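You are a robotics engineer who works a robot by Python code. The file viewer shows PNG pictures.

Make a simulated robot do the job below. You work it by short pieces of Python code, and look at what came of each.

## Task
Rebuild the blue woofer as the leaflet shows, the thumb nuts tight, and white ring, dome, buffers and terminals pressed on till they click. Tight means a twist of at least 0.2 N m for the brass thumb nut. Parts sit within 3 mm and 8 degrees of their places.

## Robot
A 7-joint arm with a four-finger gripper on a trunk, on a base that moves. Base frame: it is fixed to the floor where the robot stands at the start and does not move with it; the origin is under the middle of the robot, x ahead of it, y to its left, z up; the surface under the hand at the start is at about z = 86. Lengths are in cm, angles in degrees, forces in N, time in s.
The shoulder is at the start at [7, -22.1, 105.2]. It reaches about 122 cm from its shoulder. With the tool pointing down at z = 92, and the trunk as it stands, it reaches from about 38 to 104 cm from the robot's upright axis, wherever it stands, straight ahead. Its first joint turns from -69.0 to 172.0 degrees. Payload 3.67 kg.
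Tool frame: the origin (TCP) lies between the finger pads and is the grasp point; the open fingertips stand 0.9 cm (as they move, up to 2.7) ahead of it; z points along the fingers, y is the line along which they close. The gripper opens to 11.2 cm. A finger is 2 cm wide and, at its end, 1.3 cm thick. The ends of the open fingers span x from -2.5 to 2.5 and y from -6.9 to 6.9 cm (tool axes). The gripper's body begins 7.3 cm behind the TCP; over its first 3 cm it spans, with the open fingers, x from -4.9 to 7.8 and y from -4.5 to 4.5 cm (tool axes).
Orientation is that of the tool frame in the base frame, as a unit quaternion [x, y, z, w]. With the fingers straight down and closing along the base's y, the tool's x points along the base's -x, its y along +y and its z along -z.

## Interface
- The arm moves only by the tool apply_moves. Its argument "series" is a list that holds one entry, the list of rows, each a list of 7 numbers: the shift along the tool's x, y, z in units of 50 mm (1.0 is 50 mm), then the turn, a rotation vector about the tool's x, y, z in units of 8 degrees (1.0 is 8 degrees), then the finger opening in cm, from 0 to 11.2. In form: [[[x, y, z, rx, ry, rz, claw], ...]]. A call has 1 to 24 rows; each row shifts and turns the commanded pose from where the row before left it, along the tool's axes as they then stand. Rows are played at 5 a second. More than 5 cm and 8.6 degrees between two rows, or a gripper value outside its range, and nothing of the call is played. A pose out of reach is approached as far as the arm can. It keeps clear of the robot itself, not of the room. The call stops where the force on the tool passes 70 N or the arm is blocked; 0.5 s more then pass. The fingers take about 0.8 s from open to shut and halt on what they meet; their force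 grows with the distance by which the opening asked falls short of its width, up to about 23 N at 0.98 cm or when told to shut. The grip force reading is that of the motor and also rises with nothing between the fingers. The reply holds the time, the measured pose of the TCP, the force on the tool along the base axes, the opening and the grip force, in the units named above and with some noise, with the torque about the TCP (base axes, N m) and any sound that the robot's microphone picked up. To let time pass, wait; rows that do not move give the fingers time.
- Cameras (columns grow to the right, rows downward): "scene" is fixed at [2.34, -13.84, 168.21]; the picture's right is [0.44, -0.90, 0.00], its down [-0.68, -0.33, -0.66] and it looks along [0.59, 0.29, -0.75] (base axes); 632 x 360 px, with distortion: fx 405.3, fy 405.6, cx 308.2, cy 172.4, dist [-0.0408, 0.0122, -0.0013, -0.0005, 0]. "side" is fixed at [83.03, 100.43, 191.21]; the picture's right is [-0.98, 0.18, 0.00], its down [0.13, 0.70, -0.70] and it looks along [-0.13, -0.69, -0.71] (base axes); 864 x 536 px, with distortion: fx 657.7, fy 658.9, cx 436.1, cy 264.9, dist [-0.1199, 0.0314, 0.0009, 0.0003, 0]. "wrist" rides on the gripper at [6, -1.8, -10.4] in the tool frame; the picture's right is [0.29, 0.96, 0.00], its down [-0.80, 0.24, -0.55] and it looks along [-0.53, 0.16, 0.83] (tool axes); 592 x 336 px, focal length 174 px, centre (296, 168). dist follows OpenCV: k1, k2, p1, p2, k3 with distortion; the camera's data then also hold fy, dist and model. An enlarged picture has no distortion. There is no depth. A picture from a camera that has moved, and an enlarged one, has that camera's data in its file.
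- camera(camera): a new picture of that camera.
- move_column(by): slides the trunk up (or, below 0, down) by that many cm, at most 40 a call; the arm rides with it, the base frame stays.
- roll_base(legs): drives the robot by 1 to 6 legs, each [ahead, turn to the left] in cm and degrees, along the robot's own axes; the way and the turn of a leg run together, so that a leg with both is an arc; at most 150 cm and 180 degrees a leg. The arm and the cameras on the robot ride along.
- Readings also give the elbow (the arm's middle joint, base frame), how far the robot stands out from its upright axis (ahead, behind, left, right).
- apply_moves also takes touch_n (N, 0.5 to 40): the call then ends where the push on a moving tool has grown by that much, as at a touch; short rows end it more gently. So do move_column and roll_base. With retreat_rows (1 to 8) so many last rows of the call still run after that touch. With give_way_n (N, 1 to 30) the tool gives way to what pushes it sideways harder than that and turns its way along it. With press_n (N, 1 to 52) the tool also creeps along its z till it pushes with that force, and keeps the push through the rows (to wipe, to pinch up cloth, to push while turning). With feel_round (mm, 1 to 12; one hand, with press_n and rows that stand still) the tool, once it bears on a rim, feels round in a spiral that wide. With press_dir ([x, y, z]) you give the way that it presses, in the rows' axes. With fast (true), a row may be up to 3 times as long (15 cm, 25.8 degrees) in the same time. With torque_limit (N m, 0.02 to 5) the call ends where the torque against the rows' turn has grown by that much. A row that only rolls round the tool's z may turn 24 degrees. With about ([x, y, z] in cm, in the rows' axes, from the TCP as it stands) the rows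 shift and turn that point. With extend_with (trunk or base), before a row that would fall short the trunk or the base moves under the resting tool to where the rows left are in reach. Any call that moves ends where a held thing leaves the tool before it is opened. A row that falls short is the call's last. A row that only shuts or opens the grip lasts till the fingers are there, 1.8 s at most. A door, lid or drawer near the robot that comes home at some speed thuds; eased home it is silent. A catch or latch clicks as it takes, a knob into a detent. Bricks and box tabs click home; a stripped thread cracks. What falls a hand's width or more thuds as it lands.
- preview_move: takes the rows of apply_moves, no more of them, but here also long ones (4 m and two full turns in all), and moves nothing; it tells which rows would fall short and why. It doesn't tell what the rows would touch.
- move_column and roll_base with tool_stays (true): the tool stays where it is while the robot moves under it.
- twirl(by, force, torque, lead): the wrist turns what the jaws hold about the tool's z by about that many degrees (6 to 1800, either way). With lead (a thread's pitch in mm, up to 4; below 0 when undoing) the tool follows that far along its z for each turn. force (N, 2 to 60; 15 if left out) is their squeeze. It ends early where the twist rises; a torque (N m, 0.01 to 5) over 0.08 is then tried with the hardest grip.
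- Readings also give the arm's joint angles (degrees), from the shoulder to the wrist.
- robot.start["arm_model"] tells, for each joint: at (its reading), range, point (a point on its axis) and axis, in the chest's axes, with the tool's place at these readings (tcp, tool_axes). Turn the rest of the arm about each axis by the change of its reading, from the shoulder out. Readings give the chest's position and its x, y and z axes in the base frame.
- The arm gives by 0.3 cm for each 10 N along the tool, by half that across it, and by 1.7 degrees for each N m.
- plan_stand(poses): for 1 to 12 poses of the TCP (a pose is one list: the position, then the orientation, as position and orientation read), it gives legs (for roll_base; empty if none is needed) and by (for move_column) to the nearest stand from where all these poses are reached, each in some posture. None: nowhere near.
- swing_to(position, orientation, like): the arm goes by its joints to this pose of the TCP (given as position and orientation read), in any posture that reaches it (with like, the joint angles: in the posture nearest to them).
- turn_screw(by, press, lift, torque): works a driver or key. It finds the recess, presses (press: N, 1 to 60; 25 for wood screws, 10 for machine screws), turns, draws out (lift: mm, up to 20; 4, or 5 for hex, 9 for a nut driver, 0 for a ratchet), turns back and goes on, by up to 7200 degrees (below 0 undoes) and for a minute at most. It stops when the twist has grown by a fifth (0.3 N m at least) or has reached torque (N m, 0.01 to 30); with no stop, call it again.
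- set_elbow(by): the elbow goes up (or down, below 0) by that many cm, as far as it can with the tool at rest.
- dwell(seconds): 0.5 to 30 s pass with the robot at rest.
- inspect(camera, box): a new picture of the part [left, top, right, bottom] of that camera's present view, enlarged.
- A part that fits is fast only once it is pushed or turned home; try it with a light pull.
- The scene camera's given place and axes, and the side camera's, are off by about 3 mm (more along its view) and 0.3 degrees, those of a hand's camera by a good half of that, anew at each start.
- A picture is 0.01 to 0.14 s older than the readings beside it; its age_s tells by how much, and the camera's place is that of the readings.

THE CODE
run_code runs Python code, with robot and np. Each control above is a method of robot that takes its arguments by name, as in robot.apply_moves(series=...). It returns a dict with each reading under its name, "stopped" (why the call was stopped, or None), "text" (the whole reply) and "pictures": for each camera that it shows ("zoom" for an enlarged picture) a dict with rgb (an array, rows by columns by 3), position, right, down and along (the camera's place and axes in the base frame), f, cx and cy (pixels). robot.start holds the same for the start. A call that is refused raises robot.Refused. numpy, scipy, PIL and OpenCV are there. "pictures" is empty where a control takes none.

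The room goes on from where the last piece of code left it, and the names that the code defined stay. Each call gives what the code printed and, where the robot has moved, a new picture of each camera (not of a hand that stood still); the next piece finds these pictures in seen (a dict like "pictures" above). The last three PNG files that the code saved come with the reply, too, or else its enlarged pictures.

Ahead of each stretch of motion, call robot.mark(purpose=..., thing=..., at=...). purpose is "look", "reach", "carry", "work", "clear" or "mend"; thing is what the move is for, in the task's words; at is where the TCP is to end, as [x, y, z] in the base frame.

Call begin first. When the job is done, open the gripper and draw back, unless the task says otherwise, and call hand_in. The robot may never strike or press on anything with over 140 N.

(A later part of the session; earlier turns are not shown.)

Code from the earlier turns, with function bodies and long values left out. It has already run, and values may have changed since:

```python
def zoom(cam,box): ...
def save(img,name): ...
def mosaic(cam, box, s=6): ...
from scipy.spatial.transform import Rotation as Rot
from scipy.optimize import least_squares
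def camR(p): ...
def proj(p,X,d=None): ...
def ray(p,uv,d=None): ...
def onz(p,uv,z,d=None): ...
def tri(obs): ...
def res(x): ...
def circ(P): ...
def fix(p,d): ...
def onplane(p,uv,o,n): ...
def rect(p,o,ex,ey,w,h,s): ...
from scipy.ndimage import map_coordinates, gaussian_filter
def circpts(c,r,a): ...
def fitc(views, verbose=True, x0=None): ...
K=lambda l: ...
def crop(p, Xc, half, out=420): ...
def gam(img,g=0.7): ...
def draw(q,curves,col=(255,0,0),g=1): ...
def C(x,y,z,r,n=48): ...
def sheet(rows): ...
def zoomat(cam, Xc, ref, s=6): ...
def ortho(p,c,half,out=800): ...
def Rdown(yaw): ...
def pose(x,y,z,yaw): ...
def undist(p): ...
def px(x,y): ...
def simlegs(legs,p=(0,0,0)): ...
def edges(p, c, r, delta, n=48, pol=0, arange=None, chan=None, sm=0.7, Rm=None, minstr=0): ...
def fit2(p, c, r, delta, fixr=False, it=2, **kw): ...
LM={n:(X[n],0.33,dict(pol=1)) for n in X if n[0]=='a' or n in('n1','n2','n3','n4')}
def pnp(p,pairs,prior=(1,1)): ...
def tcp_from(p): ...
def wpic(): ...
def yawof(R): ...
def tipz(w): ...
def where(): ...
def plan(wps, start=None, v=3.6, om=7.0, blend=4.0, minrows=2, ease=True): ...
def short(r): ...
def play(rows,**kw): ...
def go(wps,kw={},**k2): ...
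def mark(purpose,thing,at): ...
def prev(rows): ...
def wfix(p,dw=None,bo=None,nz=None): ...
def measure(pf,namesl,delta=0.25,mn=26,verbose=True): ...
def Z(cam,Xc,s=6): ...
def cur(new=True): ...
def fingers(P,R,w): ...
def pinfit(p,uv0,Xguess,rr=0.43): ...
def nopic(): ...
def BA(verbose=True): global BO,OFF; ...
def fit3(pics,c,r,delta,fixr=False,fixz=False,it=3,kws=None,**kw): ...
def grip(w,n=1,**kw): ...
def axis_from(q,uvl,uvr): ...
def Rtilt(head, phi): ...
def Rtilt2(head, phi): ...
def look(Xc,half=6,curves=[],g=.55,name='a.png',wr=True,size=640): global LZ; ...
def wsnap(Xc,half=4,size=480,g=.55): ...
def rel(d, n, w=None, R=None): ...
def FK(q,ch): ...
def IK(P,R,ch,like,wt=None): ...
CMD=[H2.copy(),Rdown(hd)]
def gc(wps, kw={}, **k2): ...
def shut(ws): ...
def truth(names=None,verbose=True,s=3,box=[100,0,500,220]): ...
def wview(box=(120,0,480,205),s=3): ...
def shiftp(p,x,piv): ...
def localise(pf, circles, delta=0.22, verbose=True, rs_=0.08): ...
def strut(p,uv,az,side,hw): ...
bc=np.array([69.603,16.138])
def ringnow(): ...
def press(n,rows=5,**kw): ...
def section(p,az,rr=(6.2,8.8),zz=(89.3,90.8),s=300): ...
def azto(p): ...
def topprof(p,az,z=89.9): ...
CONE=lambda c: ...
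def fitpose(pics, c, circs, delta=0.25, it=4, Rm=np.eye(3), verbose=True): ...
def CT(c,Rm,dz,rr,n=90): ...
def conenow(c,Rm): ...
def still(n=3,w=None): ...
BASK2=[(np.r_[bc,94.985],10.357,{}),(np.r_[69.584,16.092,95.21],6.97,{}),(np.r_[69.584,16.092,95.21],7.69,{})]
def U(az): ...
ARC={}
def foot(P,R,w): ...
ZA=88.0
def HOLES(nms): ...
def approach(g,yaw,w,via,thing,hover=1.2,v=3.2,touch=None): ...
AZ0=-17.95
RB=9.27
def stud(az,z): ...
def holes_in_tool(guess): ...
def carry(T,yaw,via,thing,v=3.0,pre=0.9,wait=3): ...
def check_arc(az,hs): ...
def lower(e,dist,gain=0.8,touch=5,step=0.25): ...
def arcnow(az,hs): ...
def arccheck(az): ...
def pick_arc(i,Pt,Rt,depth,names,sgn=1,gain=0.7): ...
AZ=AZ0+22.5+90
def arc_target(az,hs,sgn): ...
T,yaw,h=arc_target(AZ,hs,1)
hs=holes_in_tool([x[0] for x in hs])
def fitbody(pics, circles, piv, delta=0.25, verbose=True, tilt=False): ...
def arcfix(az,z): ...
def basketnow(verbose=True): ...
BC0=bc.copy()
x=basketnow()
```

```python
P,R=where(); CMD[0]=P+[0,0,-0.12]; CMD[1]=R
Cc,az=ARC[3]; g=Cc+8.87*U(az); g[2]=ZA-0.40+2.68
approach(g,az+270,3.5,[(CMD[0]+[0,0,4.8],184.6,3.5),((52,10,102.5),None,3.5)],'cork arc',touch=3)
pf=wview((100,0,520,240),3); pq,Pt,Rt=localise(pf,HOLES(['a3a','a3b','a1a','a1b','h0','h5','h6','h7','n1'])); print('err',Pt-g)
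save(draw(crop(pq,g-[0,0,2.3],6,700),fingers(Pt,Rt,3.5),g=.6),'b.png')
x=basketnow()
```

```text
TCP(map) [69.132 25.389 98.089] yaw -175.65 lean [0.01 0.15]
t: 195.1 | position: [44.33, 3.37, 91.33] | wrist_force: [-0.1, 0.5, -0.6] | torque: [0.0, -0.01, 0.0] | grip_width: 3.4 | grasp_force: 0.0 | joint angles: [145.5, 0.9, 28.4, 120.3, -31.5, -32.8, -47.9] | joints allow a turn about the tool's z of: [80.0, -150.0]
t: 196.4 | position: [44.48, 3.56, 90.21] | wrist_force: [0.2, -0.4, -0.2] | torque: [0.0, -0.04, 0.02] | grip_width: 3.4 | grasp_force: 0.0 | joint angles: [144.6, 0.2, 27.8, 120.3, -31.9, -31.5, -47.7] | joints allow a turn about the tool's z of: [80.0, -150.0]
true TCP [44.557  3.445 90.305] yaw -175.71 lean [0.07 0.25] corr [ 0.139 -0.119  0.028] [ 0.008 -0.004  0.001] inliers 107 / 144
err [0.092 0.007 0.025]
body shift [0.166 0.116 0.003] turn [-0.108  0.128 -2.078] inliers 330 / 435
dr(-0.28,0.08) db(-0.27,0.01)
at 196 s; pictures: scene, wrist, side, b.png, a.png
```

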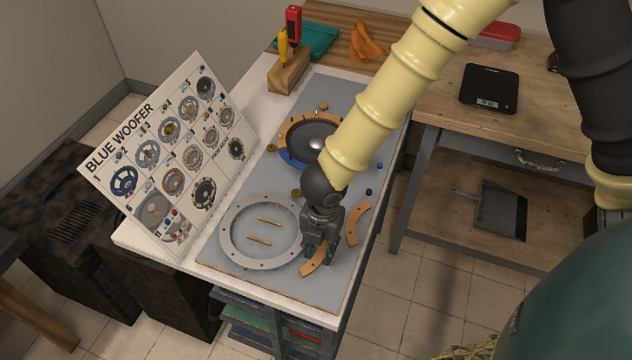

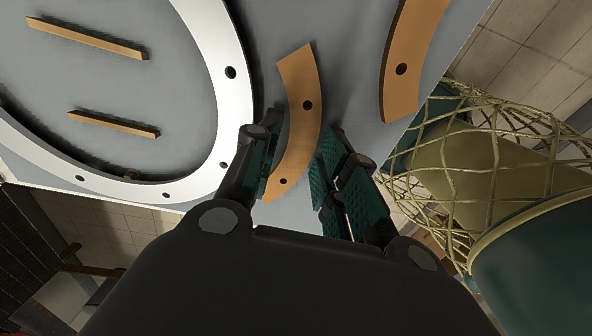

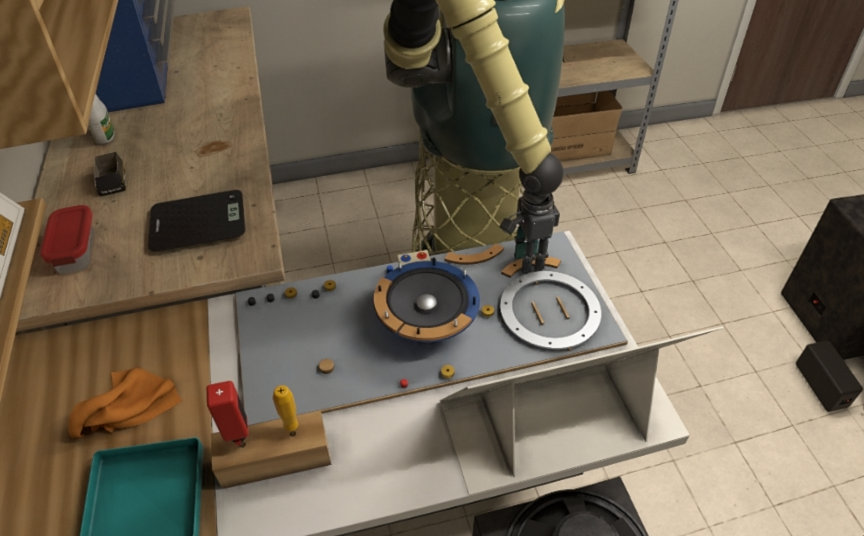

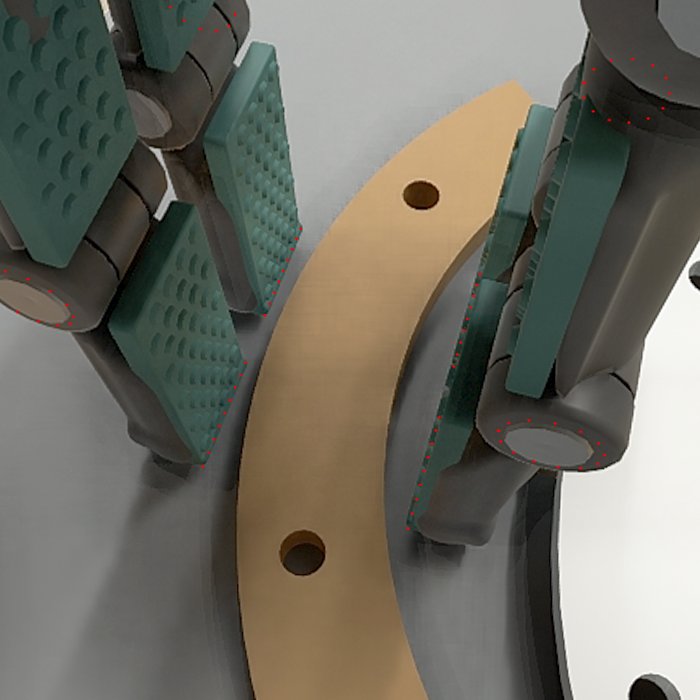

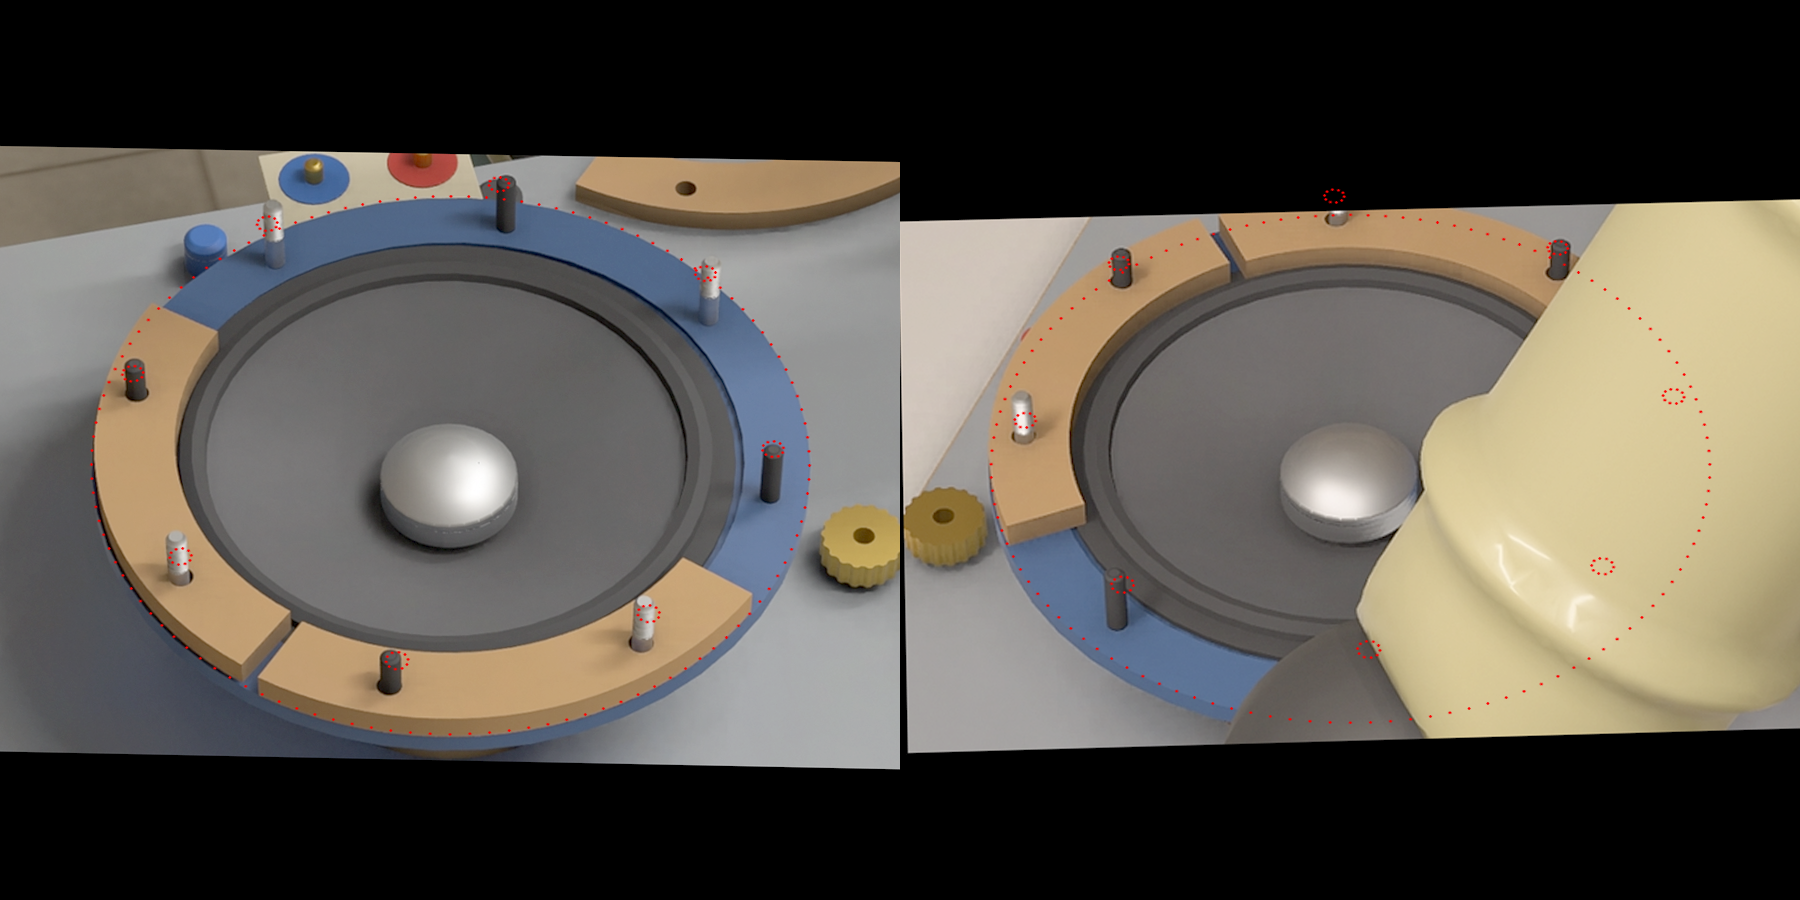

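```python
def bearing(p,xy,z0,z1,r,delta=0.3):
    # sideways offset of an upright cylinder from its silhouette; returns unit normal, offset, width, spread
    c=np.r_[xy[:2],(z0+z1)/2]; v=c-p['position']; n=np.array([v[1],-v[0],0]); n/=np.linalg.norm(n)
    s=np.arange(-r-delta-0.1,r+delta+0.1,0.01); zs_=np.linspace(z0,z1,9)
    Q=np.r_[xy[:2],0][None,None]+s[None,:,None]*n+zs_[:,None,None]*np.array([0,0,1.])
    uv=proj(p,Q.reshape(-1,3))
    if uv.min()<2 or uv[:,0].max()>p['rgb'].shape[1]-3 or uv[:,1].max()>p['rgb'].shape[0]-3: return None
    im=np.stack([map_coordinates(p['rgb'][...,j].astype(np.float32),[uv[:,1],uv[:,0]],order=1) for j in range(3)],-1).reshape(9,len(s),3)
    gmag=np.linalg.norm(gaussian_filter(im,(0,2.0,0),order=(0,1,0)),axis=2); gm=np.median(gmag,0)
    best=None; k_=int(round(2*r/0.01))
    sc=np.array([max(np.sqrt(gm[i]*gm[j]) for j in range(i+k_-3,i+k_+4)) for i in range(3,len(s)-k_-4)]); i=int(np.argmax(sc))+3
    def pk(i):
        lo=max(i-4,0); j=lo+int(np.argmax(gm[lo:i+5])); a,b=max(j-4,0),min(j+5,len(s)); w=np.clip(gm[a:b]-0.6*gm[j],0,None); return s[a:b]@w/w.sum()
    l,h=pk(i),pk(i+k_); return n[:2],(l+h)/2,h-l,sc.max()
B0=dict(bc=bc.copy(),az=AZ0,dr=LM['dr'][0].copy(),db=LM['db'][0].copy())
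BS=dict(bc=bc+[0.13,0.1],az=AZ0-1.9)
def setbasket(c,az):
    global bc,AZ0,BASK2
    bc=np.array(c); AZ0=az; Rz=Rot.from_euler('z',az-B0['az'],degrees=True)
    for n in('dr','db'): LM[n]=(np.r_[bc,0]+Rz.apply(B0[n]-np.r_[B0['bc'],0]),)+LM[n][1:]
def findbasket(zr=(96.0,96.7),skip=(),use=('side','scene'),verbose=True,silver=None):
    c=np.r_[bc,95.5]; PICS=[Z(cn,c+d) for cn in use for d in([0,3,0],[0,-7,0])]+([Z('scene',c+[7,3,0])] if 'scene' in use else [])
    for it in range(2):
        A=[];b=[];txt=[]
        for p in PICS:
            for i in range(8):
                if i in skip: continue
                S=stud(AZ0+45*i,0); z0,z1=zr if(i%2==0 or silver is None) else silver
                o=bearing(p,S,z0,z1,0.3,0.25 if it==0 else 0.12)
                if o and o[3]>1.0 and abs(o[2]-0.6)<0.06:
                    d=S[:2]-bc; A.append([o[0][0],o[0][1],o[0]@[-d[1],d[0]]]); b.append(o[1])
            for n,uv in measure(p,['dr','db'],delta=0.25,verbose=False,mn=30).items():
                Q=onz(p,uv,LM[n][0][2])[0]-LM[n][0]; d=LM[n][0][:2]-bc
                A+= [[1,0,-d[1]],[0,1,d[0]]]; b+=[Q[0],Q[1]]
        A=np.array(A); b=np.array(b); s=least_squares(lambda x:A@x-b,np.zeros(3),loss='cauchy',f_scale=0.02)
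        setbasket(bc+s.x[:2],AZ0+np.degrees(s.x[2]))
    if verbose: print('basket',bc,'az %.2f'%AZ0,'n',len(b),'inl',int((abs(s.fun)<.035).sum()),'med',np.median(abs(s.fun)).round(3))
    return PICS
setbasket(BS['bc'],BS['az']); PICS=findbasket()
save(np.hstack([draw(crop(p,np.r_[bc,95],13,900),[C(*bc,94.985,10.357,120)]+[C(*stud(AZ0+45*i,96.85 if i%2==0 else 97.35),.22,10) for i in range(8)],g=.6) for p in(PICS[0],PICS[2])]),'a.png')
CMD[1]=Rt
r=shut([3.05,2.7,2.2,1.6]); assert 2.55<r['grip_width']<2.85
wpic(); pf=wview((100,0,520,240),3); pq,Pt,Rt=localise(pf,HOLES(['a1a','a1b','h0','h5','h6','h7','n1']))
dz=Pt[2]-ZA; print('depth',tipz(r['grip_width'])-dz)
hs=holes_in_tool([(3.55,-0.3,dz),(-3.55,-0.3,dz)]); CMD[0]=Pt.copy()
```

```text
basket [69.592 16.212] az -19.19 n 18 inl 18 med 0.003
t: 197.8 | position: [44.46, 3.59, 90.18] | wrist_force: [-0.9, -0.3, 0.3] | mean force: [-0.03, -0.09, 0.33] | torque: [0.02, -0.03, -0.01] | grip_width: 2.68 | grasp_force: 21.9 | joint angles: [144.5, 0.3, 27.8, 120.3, -31.8, -31.5, -47.7] | joints allow a turn about the tool's z of: [80.0, -150.0]
true TCP [44.542  3.475 90.271] yaw -175.70 lean [0.01 0.18] corr [ 0.144 -0.106  0.026] [0.009 0.002 0.007] inliers 57 / 96
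depth 0.40613703676608015
hole (array([ 3.457, -0.25 ,  2.271]), 50) free z [ 3.478 -0.263  2.176]
hole (array([-3.631, -0.346,  2.271]), 50) free z [-3.623 -0.347  2.261]
at 198 s; pictures: scene, wrist, side, a.png
```

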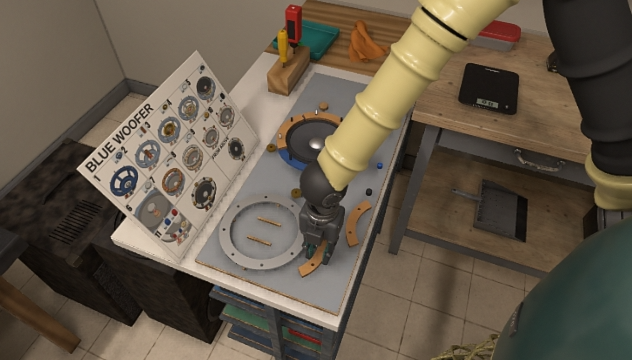

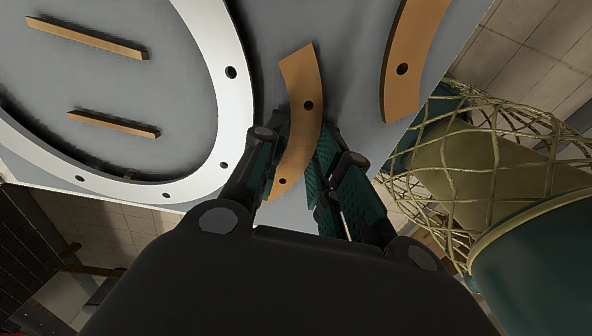

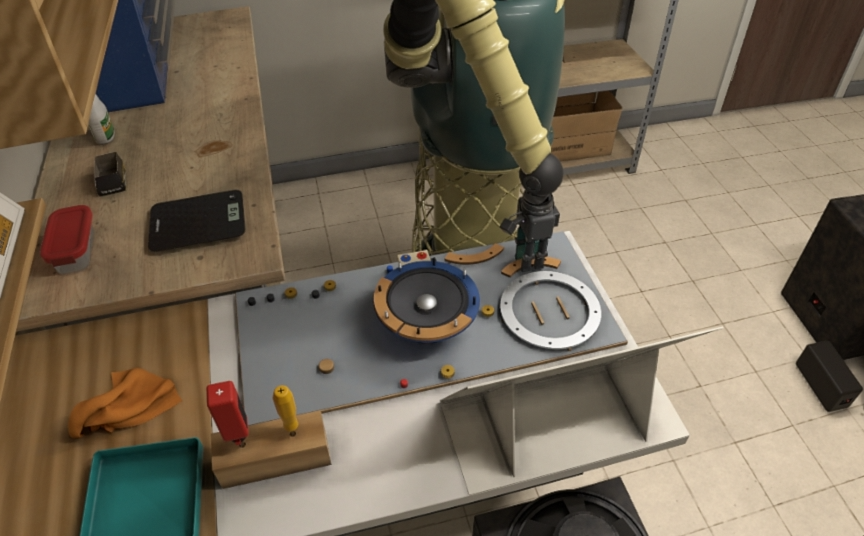

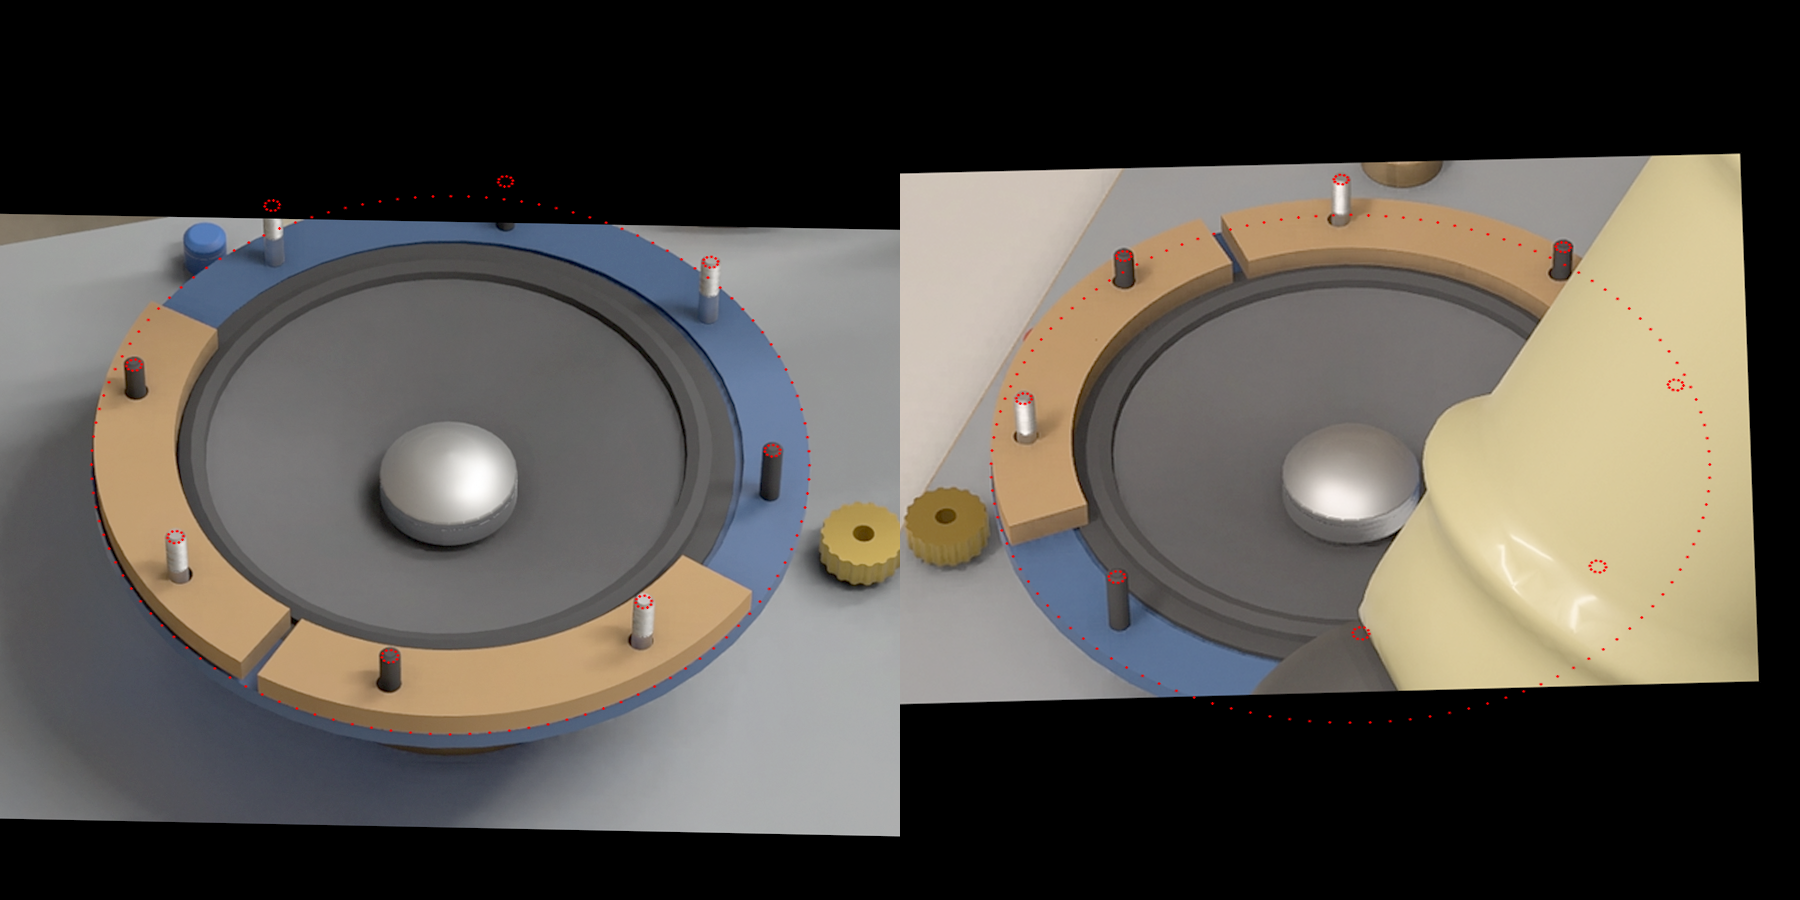

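```python
a=robot.camera(camera='side')['pictures']['side']; b=robot.camera(camera='scene')['pictures']['scene']
save(a,'a.png'); 
w=wpic()
save(np.hstack([gam(b['rgb'],.7),np.pad(gam(w['rgb'],.7),((0,24),(0,0),(0,0)))]),'b.png')
P=findbasket()
look(np.r_[bc,95.5],14,[C(*bc,95.78,7.95,80),C(*bc,95.78,10.27,80)],name='c.png',wr=False,size=800)
print(arc_target(AZ0+22.5+270,hs,-1)); where()
```

```text
basket [69.591 16.21 ] az -19.19 n 18 inl 18 med 0.003
(array([ 70.193,   7.369, 100.741]), np.float64(184.09051293143426), array([-0.087, -0.298,  2.271]))
TCP(map) [44.398  3.581 90.245] yaw -175.70 lean [0.01 0.17]
at 198 s; pictures: a.png, b.png, c.png
```

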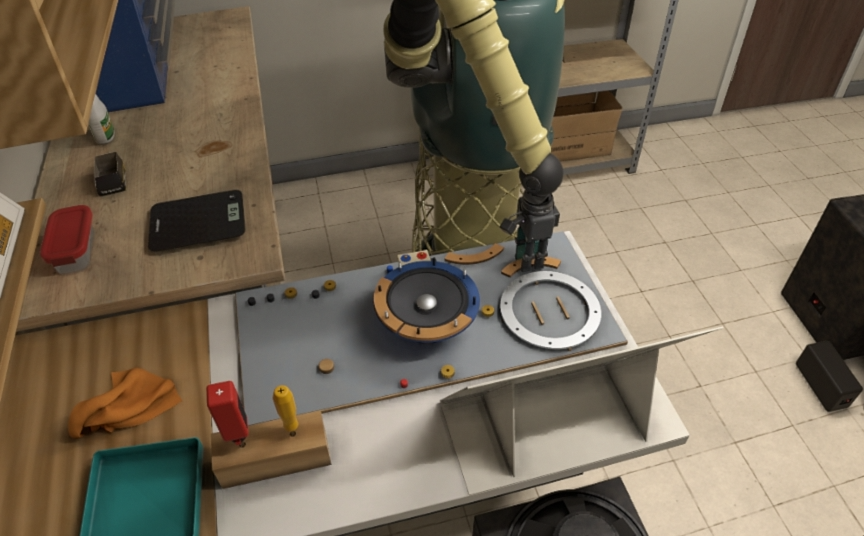

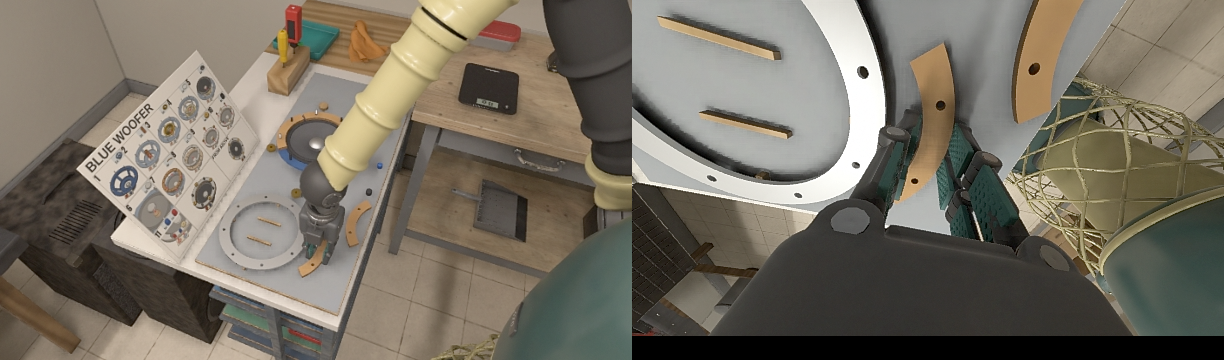

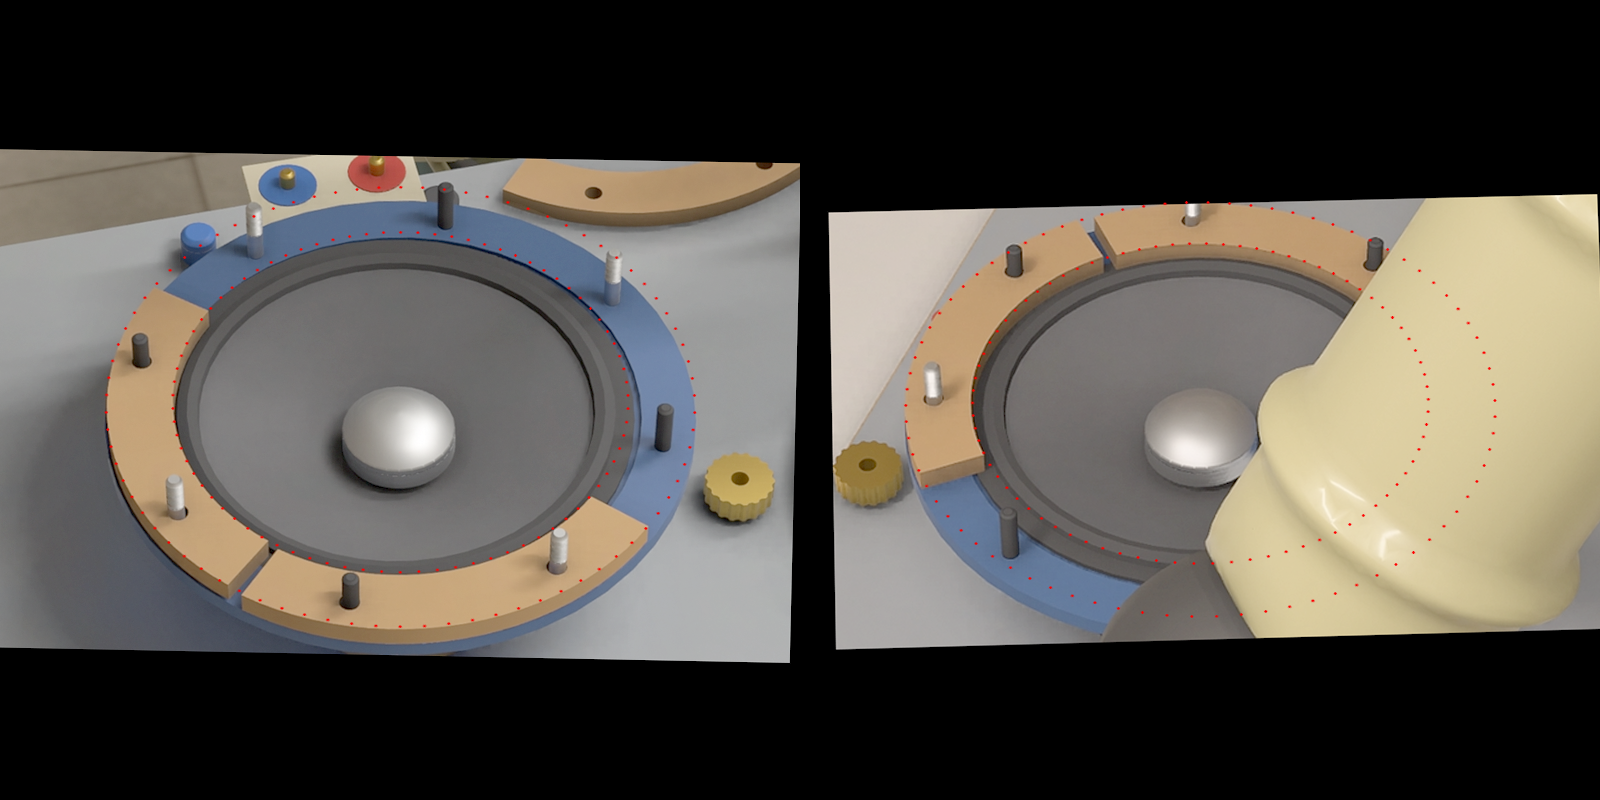

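```python
AZ=AZ0+22.5+270
T,yaw,h=arc_target(AZ,hs,-1)
P0=CMD[0].copy()
r=carry(T,yaw,[(P0+[0,0,3],None,None),(np.r_[P0[:2]+[5,0.6],102.6],yaw,None),(np.r_[T[:2]-[2.5,0.3],102.8],yaw,None)],'cork arc')
where()
x=arcfix(AZ,98.47)
```

```text
t: 201.1 | position: [70.07, 7.8, 101.35] | wrist_force: [-0.6, 0.3, -0.8] | torque: [0.02, 0.01, 0.0] | grip_width: 2.68 | grasp_force: 21.9 | joint angles: [154.3, 24.5, 14.4, 115.6, -38.3, -49.7, -68.3] | joints allow a turn about the tool's z of: [180.0, -120.0]
t: 202.6 | position: [70.19, 7.71, 100.64] | wrist_force: [-0.4, -0.8, -1.2] | mean force: [0.08, 0.22, -0.11] | torque: [-0.03, 0.01, 0.0] | grip_width: 2.68 | grasp_force: 21.6 | joint angles: [153.9, 24.5, 14.1, 116.0, -38.7, -48.9, -68.1] | joints allow a turn about the tool's z of: [180.0, -120.0]
TCP(map) [ 70.037   7.598 100.705] yaw -175.67 lean [ 0.18 -0.2 ]
body shift [-0.057  0.208 -0.002] turn [-0.045 -0.047  0.227] inliers 329 / 356
at 203 s; pictures: scene, wrist, side, a.png
```

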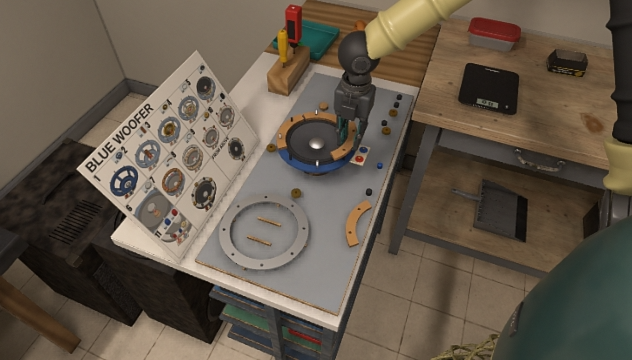

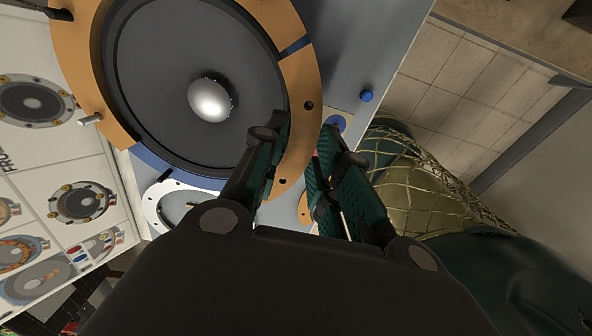

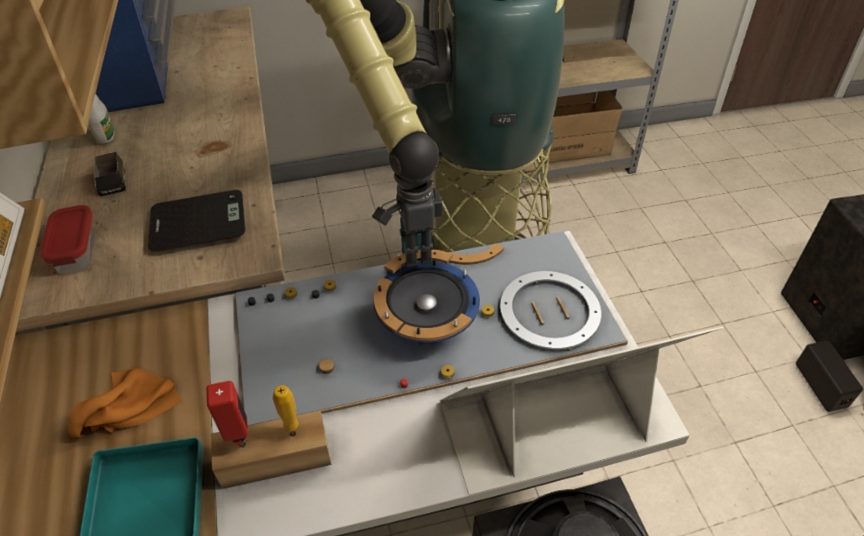

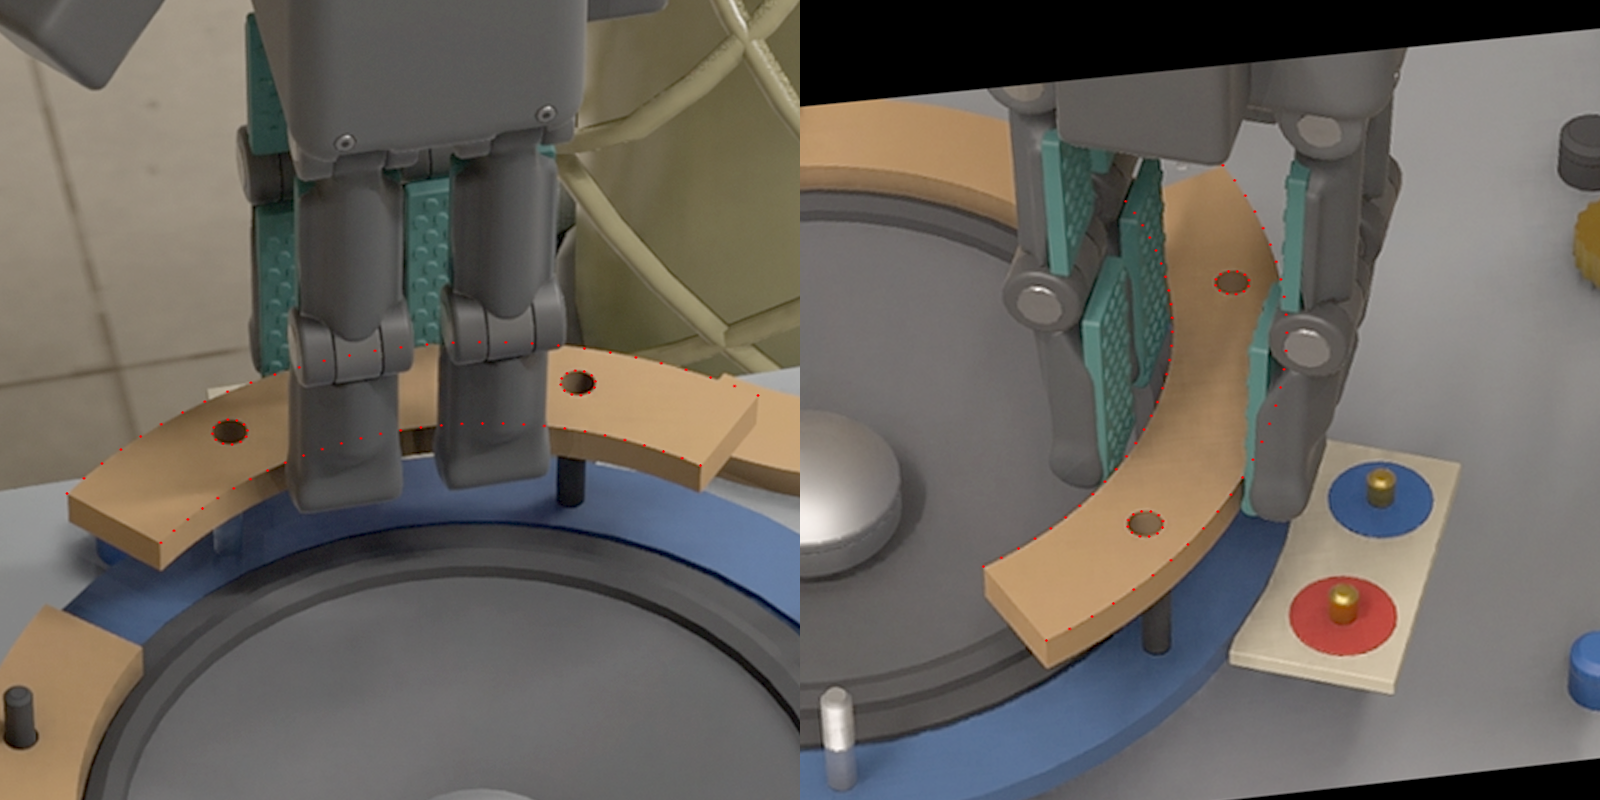

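```python
mark('carry','cork arc',T-[0,0,2.55])
r=play(rel([0.04,-0.16,-0.12],1,R=CMD[1])+still(1))
x=arcfix(AZ,98.35)
```

```text
t: 203.1 | position: [70.3, 7.59, 100.59] | wrist_force: [-0.2, 0.2, 0.7] | torque: [0.02, 0.03, -0.02] | grip_width: 2.68 | grasp_force: 21.9 | joint angles: [153.9, 24.5, 14.0, 116.1, -38.8, -48.7, -68.1] | joints allow a turn about the tool's z of: [180.0, -120.0]
body shift [ 0.037  0.122 -0.015] turn [-0.02  -0.019  0.205] inliers 330 / 359
at 203 s; pictures: scene, wrist, side, a.png
```

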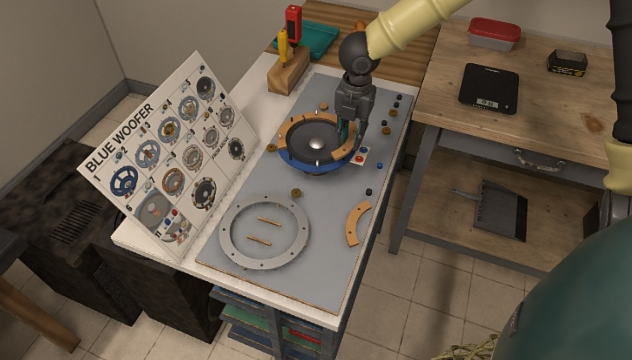

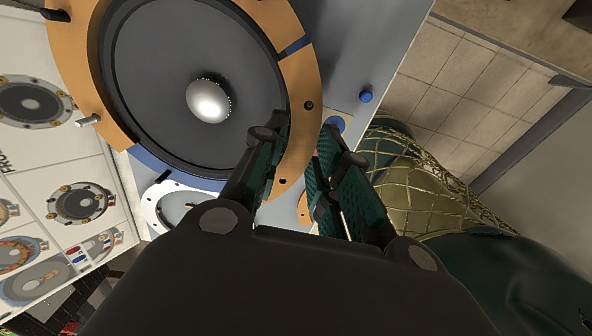

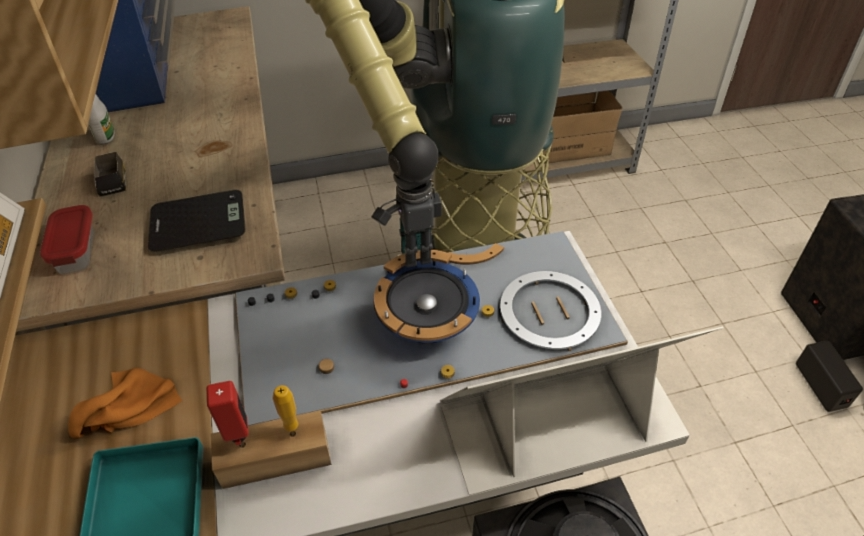

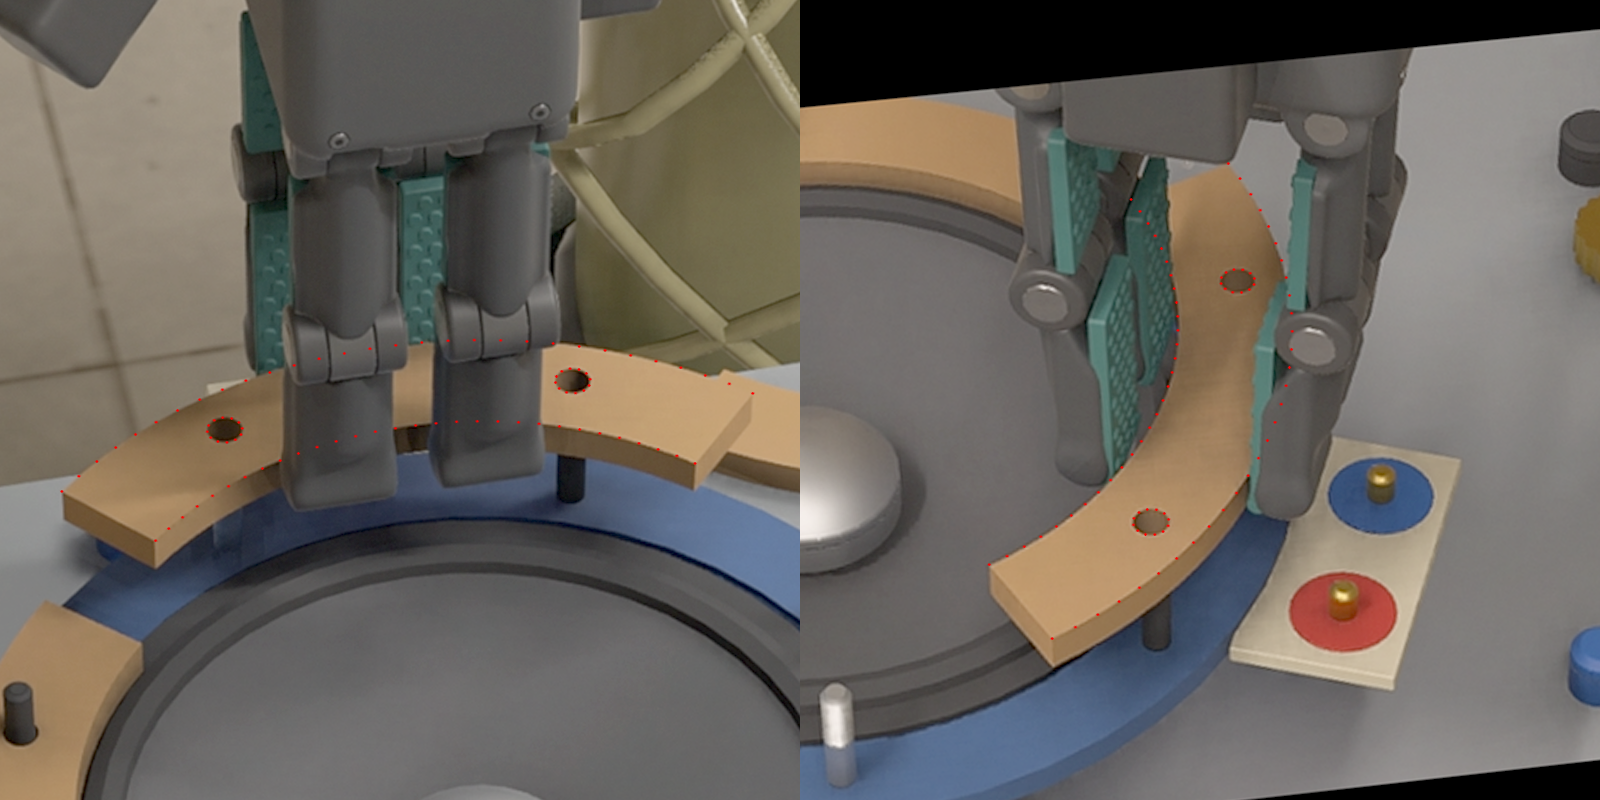

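```python
r=lower(x,2.42,gain=0.65,touch=4)
print(r['text'][:400])
P,R=where()
x=arcfix(AZ,P[2]-2.25)
```

```text
t: 205.6 | position: [70.22, 7.38, 98.17] | wrist_force: [-1.5, -0.1, -0.8] | torque: [0.03, 0.0, 0.01] | grip_width: 2.68 | grasp_force: 21.6 | joint angles: [152.2, 24.1, 13.2, 117.0, -39.8, -46.0, -67.4] | joints allow a turn about the tool's z of: [180.0, -120.0]
t: 205.6
position: [70.22, 7.38, 98.17]
orientation: [0.999, 0.037, 0.001, 0.001]
wrist_force: [-1.5, -0.1, -0.8]
torque: [0.03, 0.0, 0.01]
grip_width: 2.68
grasp_force: 21.6
joint angles: [152.2, 24.1, 13.2, 117.0, -39.8, -46.0, -67.4]
elbow: [84.49, -26.06, 151.71]
joints allow a turn about the tool's z of: [180.0, -120.0]
trunk travel left (down, up): [-55.9, 28.1]
robot x, y, heading: [39.22, 
TCP(map) [70.272  7.298 98.152] yaw -175.65 lean [ 0.03 -0.02]
body shift [ 0.055 -0.056  0.034] turn [-0.1   -0.013  0.133] inliers 279 / 327
at 206 s; pictures: scene, wrist, side, a.png
```

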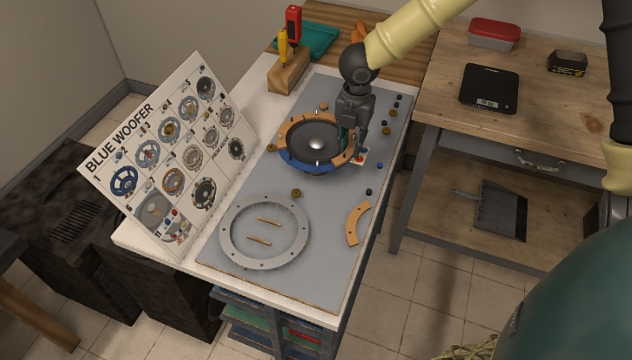

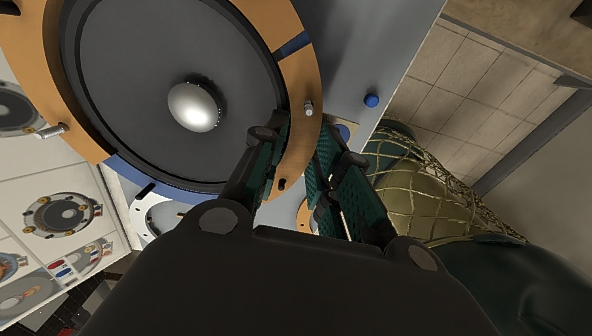

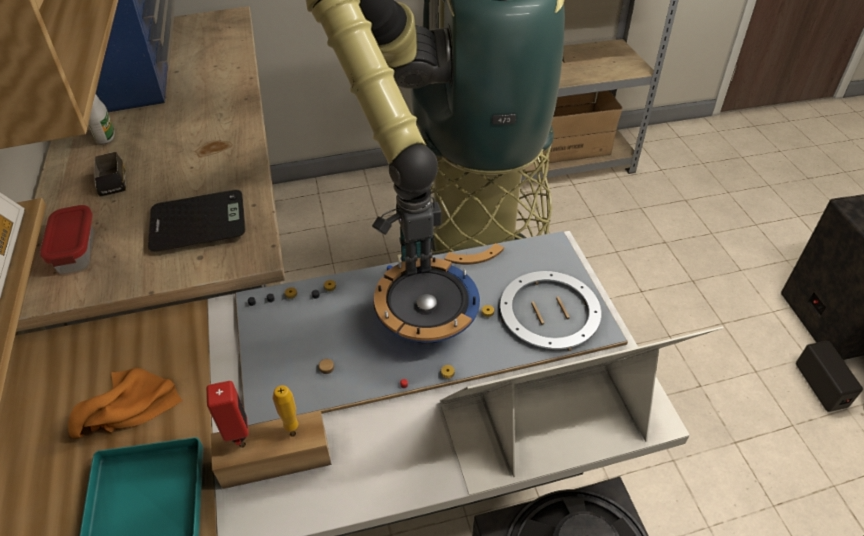

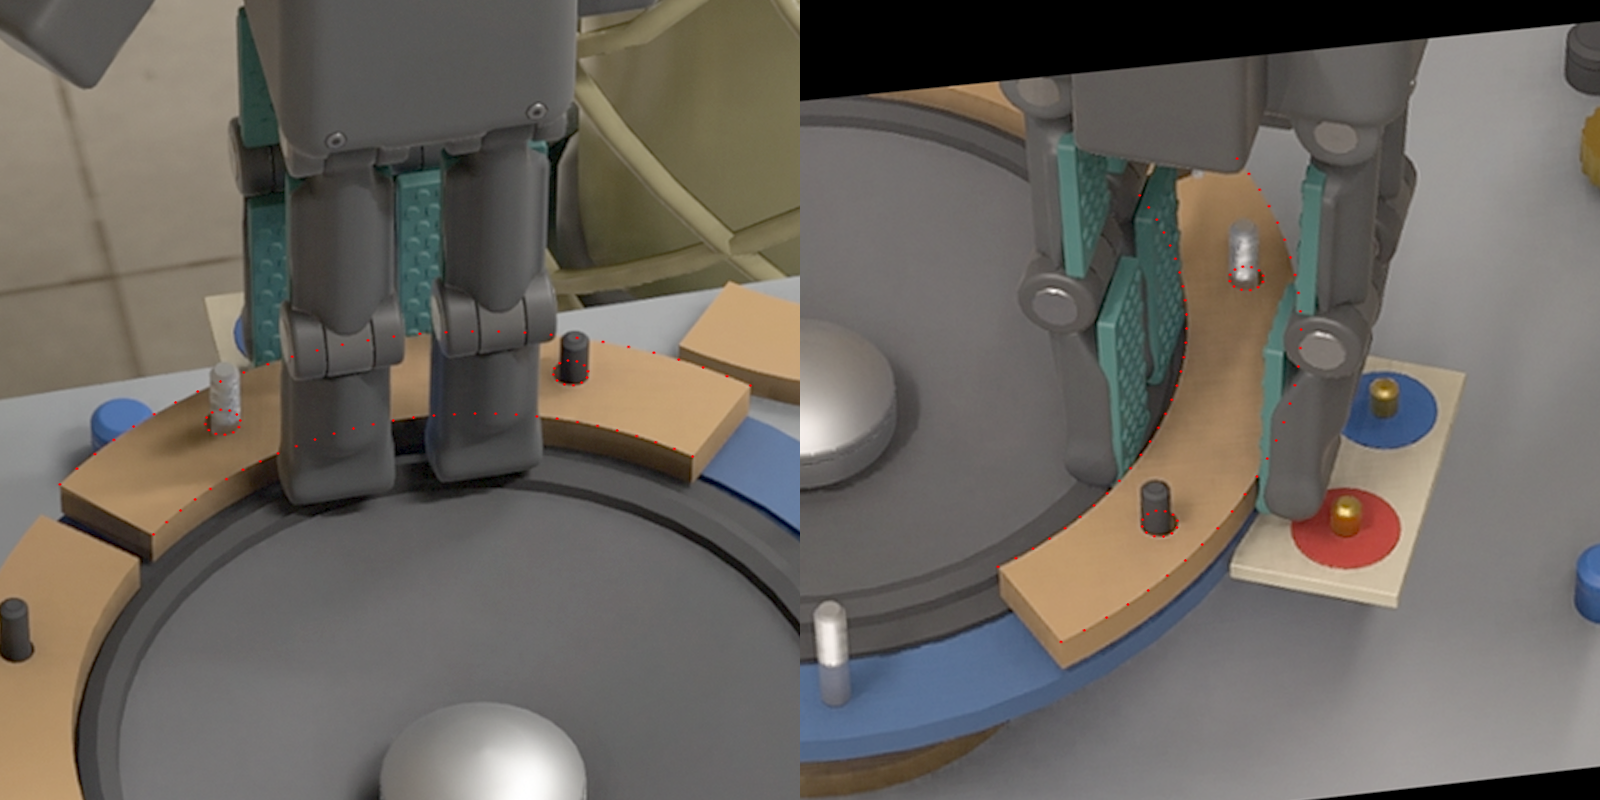

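```python
CMD[0]=np.array([70.24,7.30,98.18])
mark('clear','cork arc',CMD[0]+[0,0,3])
shut([3.1])
Cc,az=ARC[1]; g=Cc+8.87*U(az); g[2]=ZA-0.4+2.68
P0=CMD[0].copy()
gc([(P0+[0,0,1.6],None,3.15)],v=0.9,ease=False)
mark('reach','cork arc',g)
gc([(P0+[0,0,4.2],None,3.5),(np.r_[g[:2]+[3,1],101.5],az+90,3.5),(g+[0,0,5],az+90,3.5),(g+[0,0,1.0],None,3.5)],v=3.0,blend=2.5)
play(still(2))
wpic(); pf=wview((100,0,520,240),3); pq,Pt,Rt=localise(pf,HOLES(['a1a','a1b','h6','h7','h0','n1']))
print(CMD[0])
save(draw(crop(pq,g-[0,0,2.3],6,700),fingers(Pt,Rt,3.5)+[C(*LM[n][0],.35,12) for n in('a1a','a1b')],g=.6),'b.png')
findbasket(); arccheck(AZ)
```

```text
t: 206.2 | position: [70.27, 7.39, 98.14] | wrist_force: [0.0, 0.5, -0.3] | mean force: [-0.15, 0.2, 0.07] | torque: [0.01, 0.01, 0.0] | grip_width: 3.1 | grasp_force: 0.0 | joint angles: [152.1, 24.1, 13.2, 116.9, -39.8, -46.0, -67.5] | joints allow a turn about the tool's z of: [180.0, -120.0]
t: 207.0 | position: [70.43, 7.21, 99.6] | wrist_force: [0.4, 0.6, 1.0] | torque: [0.0, 0.02, -0.03] | grip_width: 3.1 | grasp_force: 0.0 | joint angles: [153.5, 24.5, 13.5, 116.8, -39.2, -47.5, -67.9] | joints allow a turn about the tool's z of: [180.0, -120.0]
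t: 209.7 | position: [55.65, -0.15, 91.02] | wrist_force: [-0.1, -1.1, 0.2] | torque: [0.01, 0.01, 0.0] | grip_width: 3.49 | grasp_force: 0.2 | joint angles: [148.9, 9.7, 19.8, 128.2, -37.8, -30.1, -52.5] | joints allow a turn about the tool's z of: [140.0, -150.0]
t: 210.1 | position: [55.67, -0.17, 91.05] | wrist_force: [-0.6, 0.4, -0.2] | mean force: [0.03, -0.27, -0.39] | torque: [0.02, 0.03, 0.04] | grip_width: 3.49 | grasp_force: 0.0 | joint angles: [148.9, 9.7, 19.8, 128.3, -37.8, -30.1, -52.5] | joints allow a turn about the tool's z of: [140.0, -150.0]
true TCP [55.616 -0.15  91.187] yaw -175.19 lean [-0.08 -0.23] corr [ 0.035  0.079 -0.005] [0.023 0.003 0.056] inliers 78 / 101
[55.689 -0.057 91.28 ]
basket [69.59 16.21] az -19.19 n 22 inl 22 med 0.003
arc 273 inner edge (array([69.666, 16.152, 95.787,  7.95 ]), 0.001, 83) outer (array([69.658, 16.173, 95.793, 10.27 ]), 0.007, 75)
at 210 s; pictures: scene, wrist, side, b.png, c.png
```

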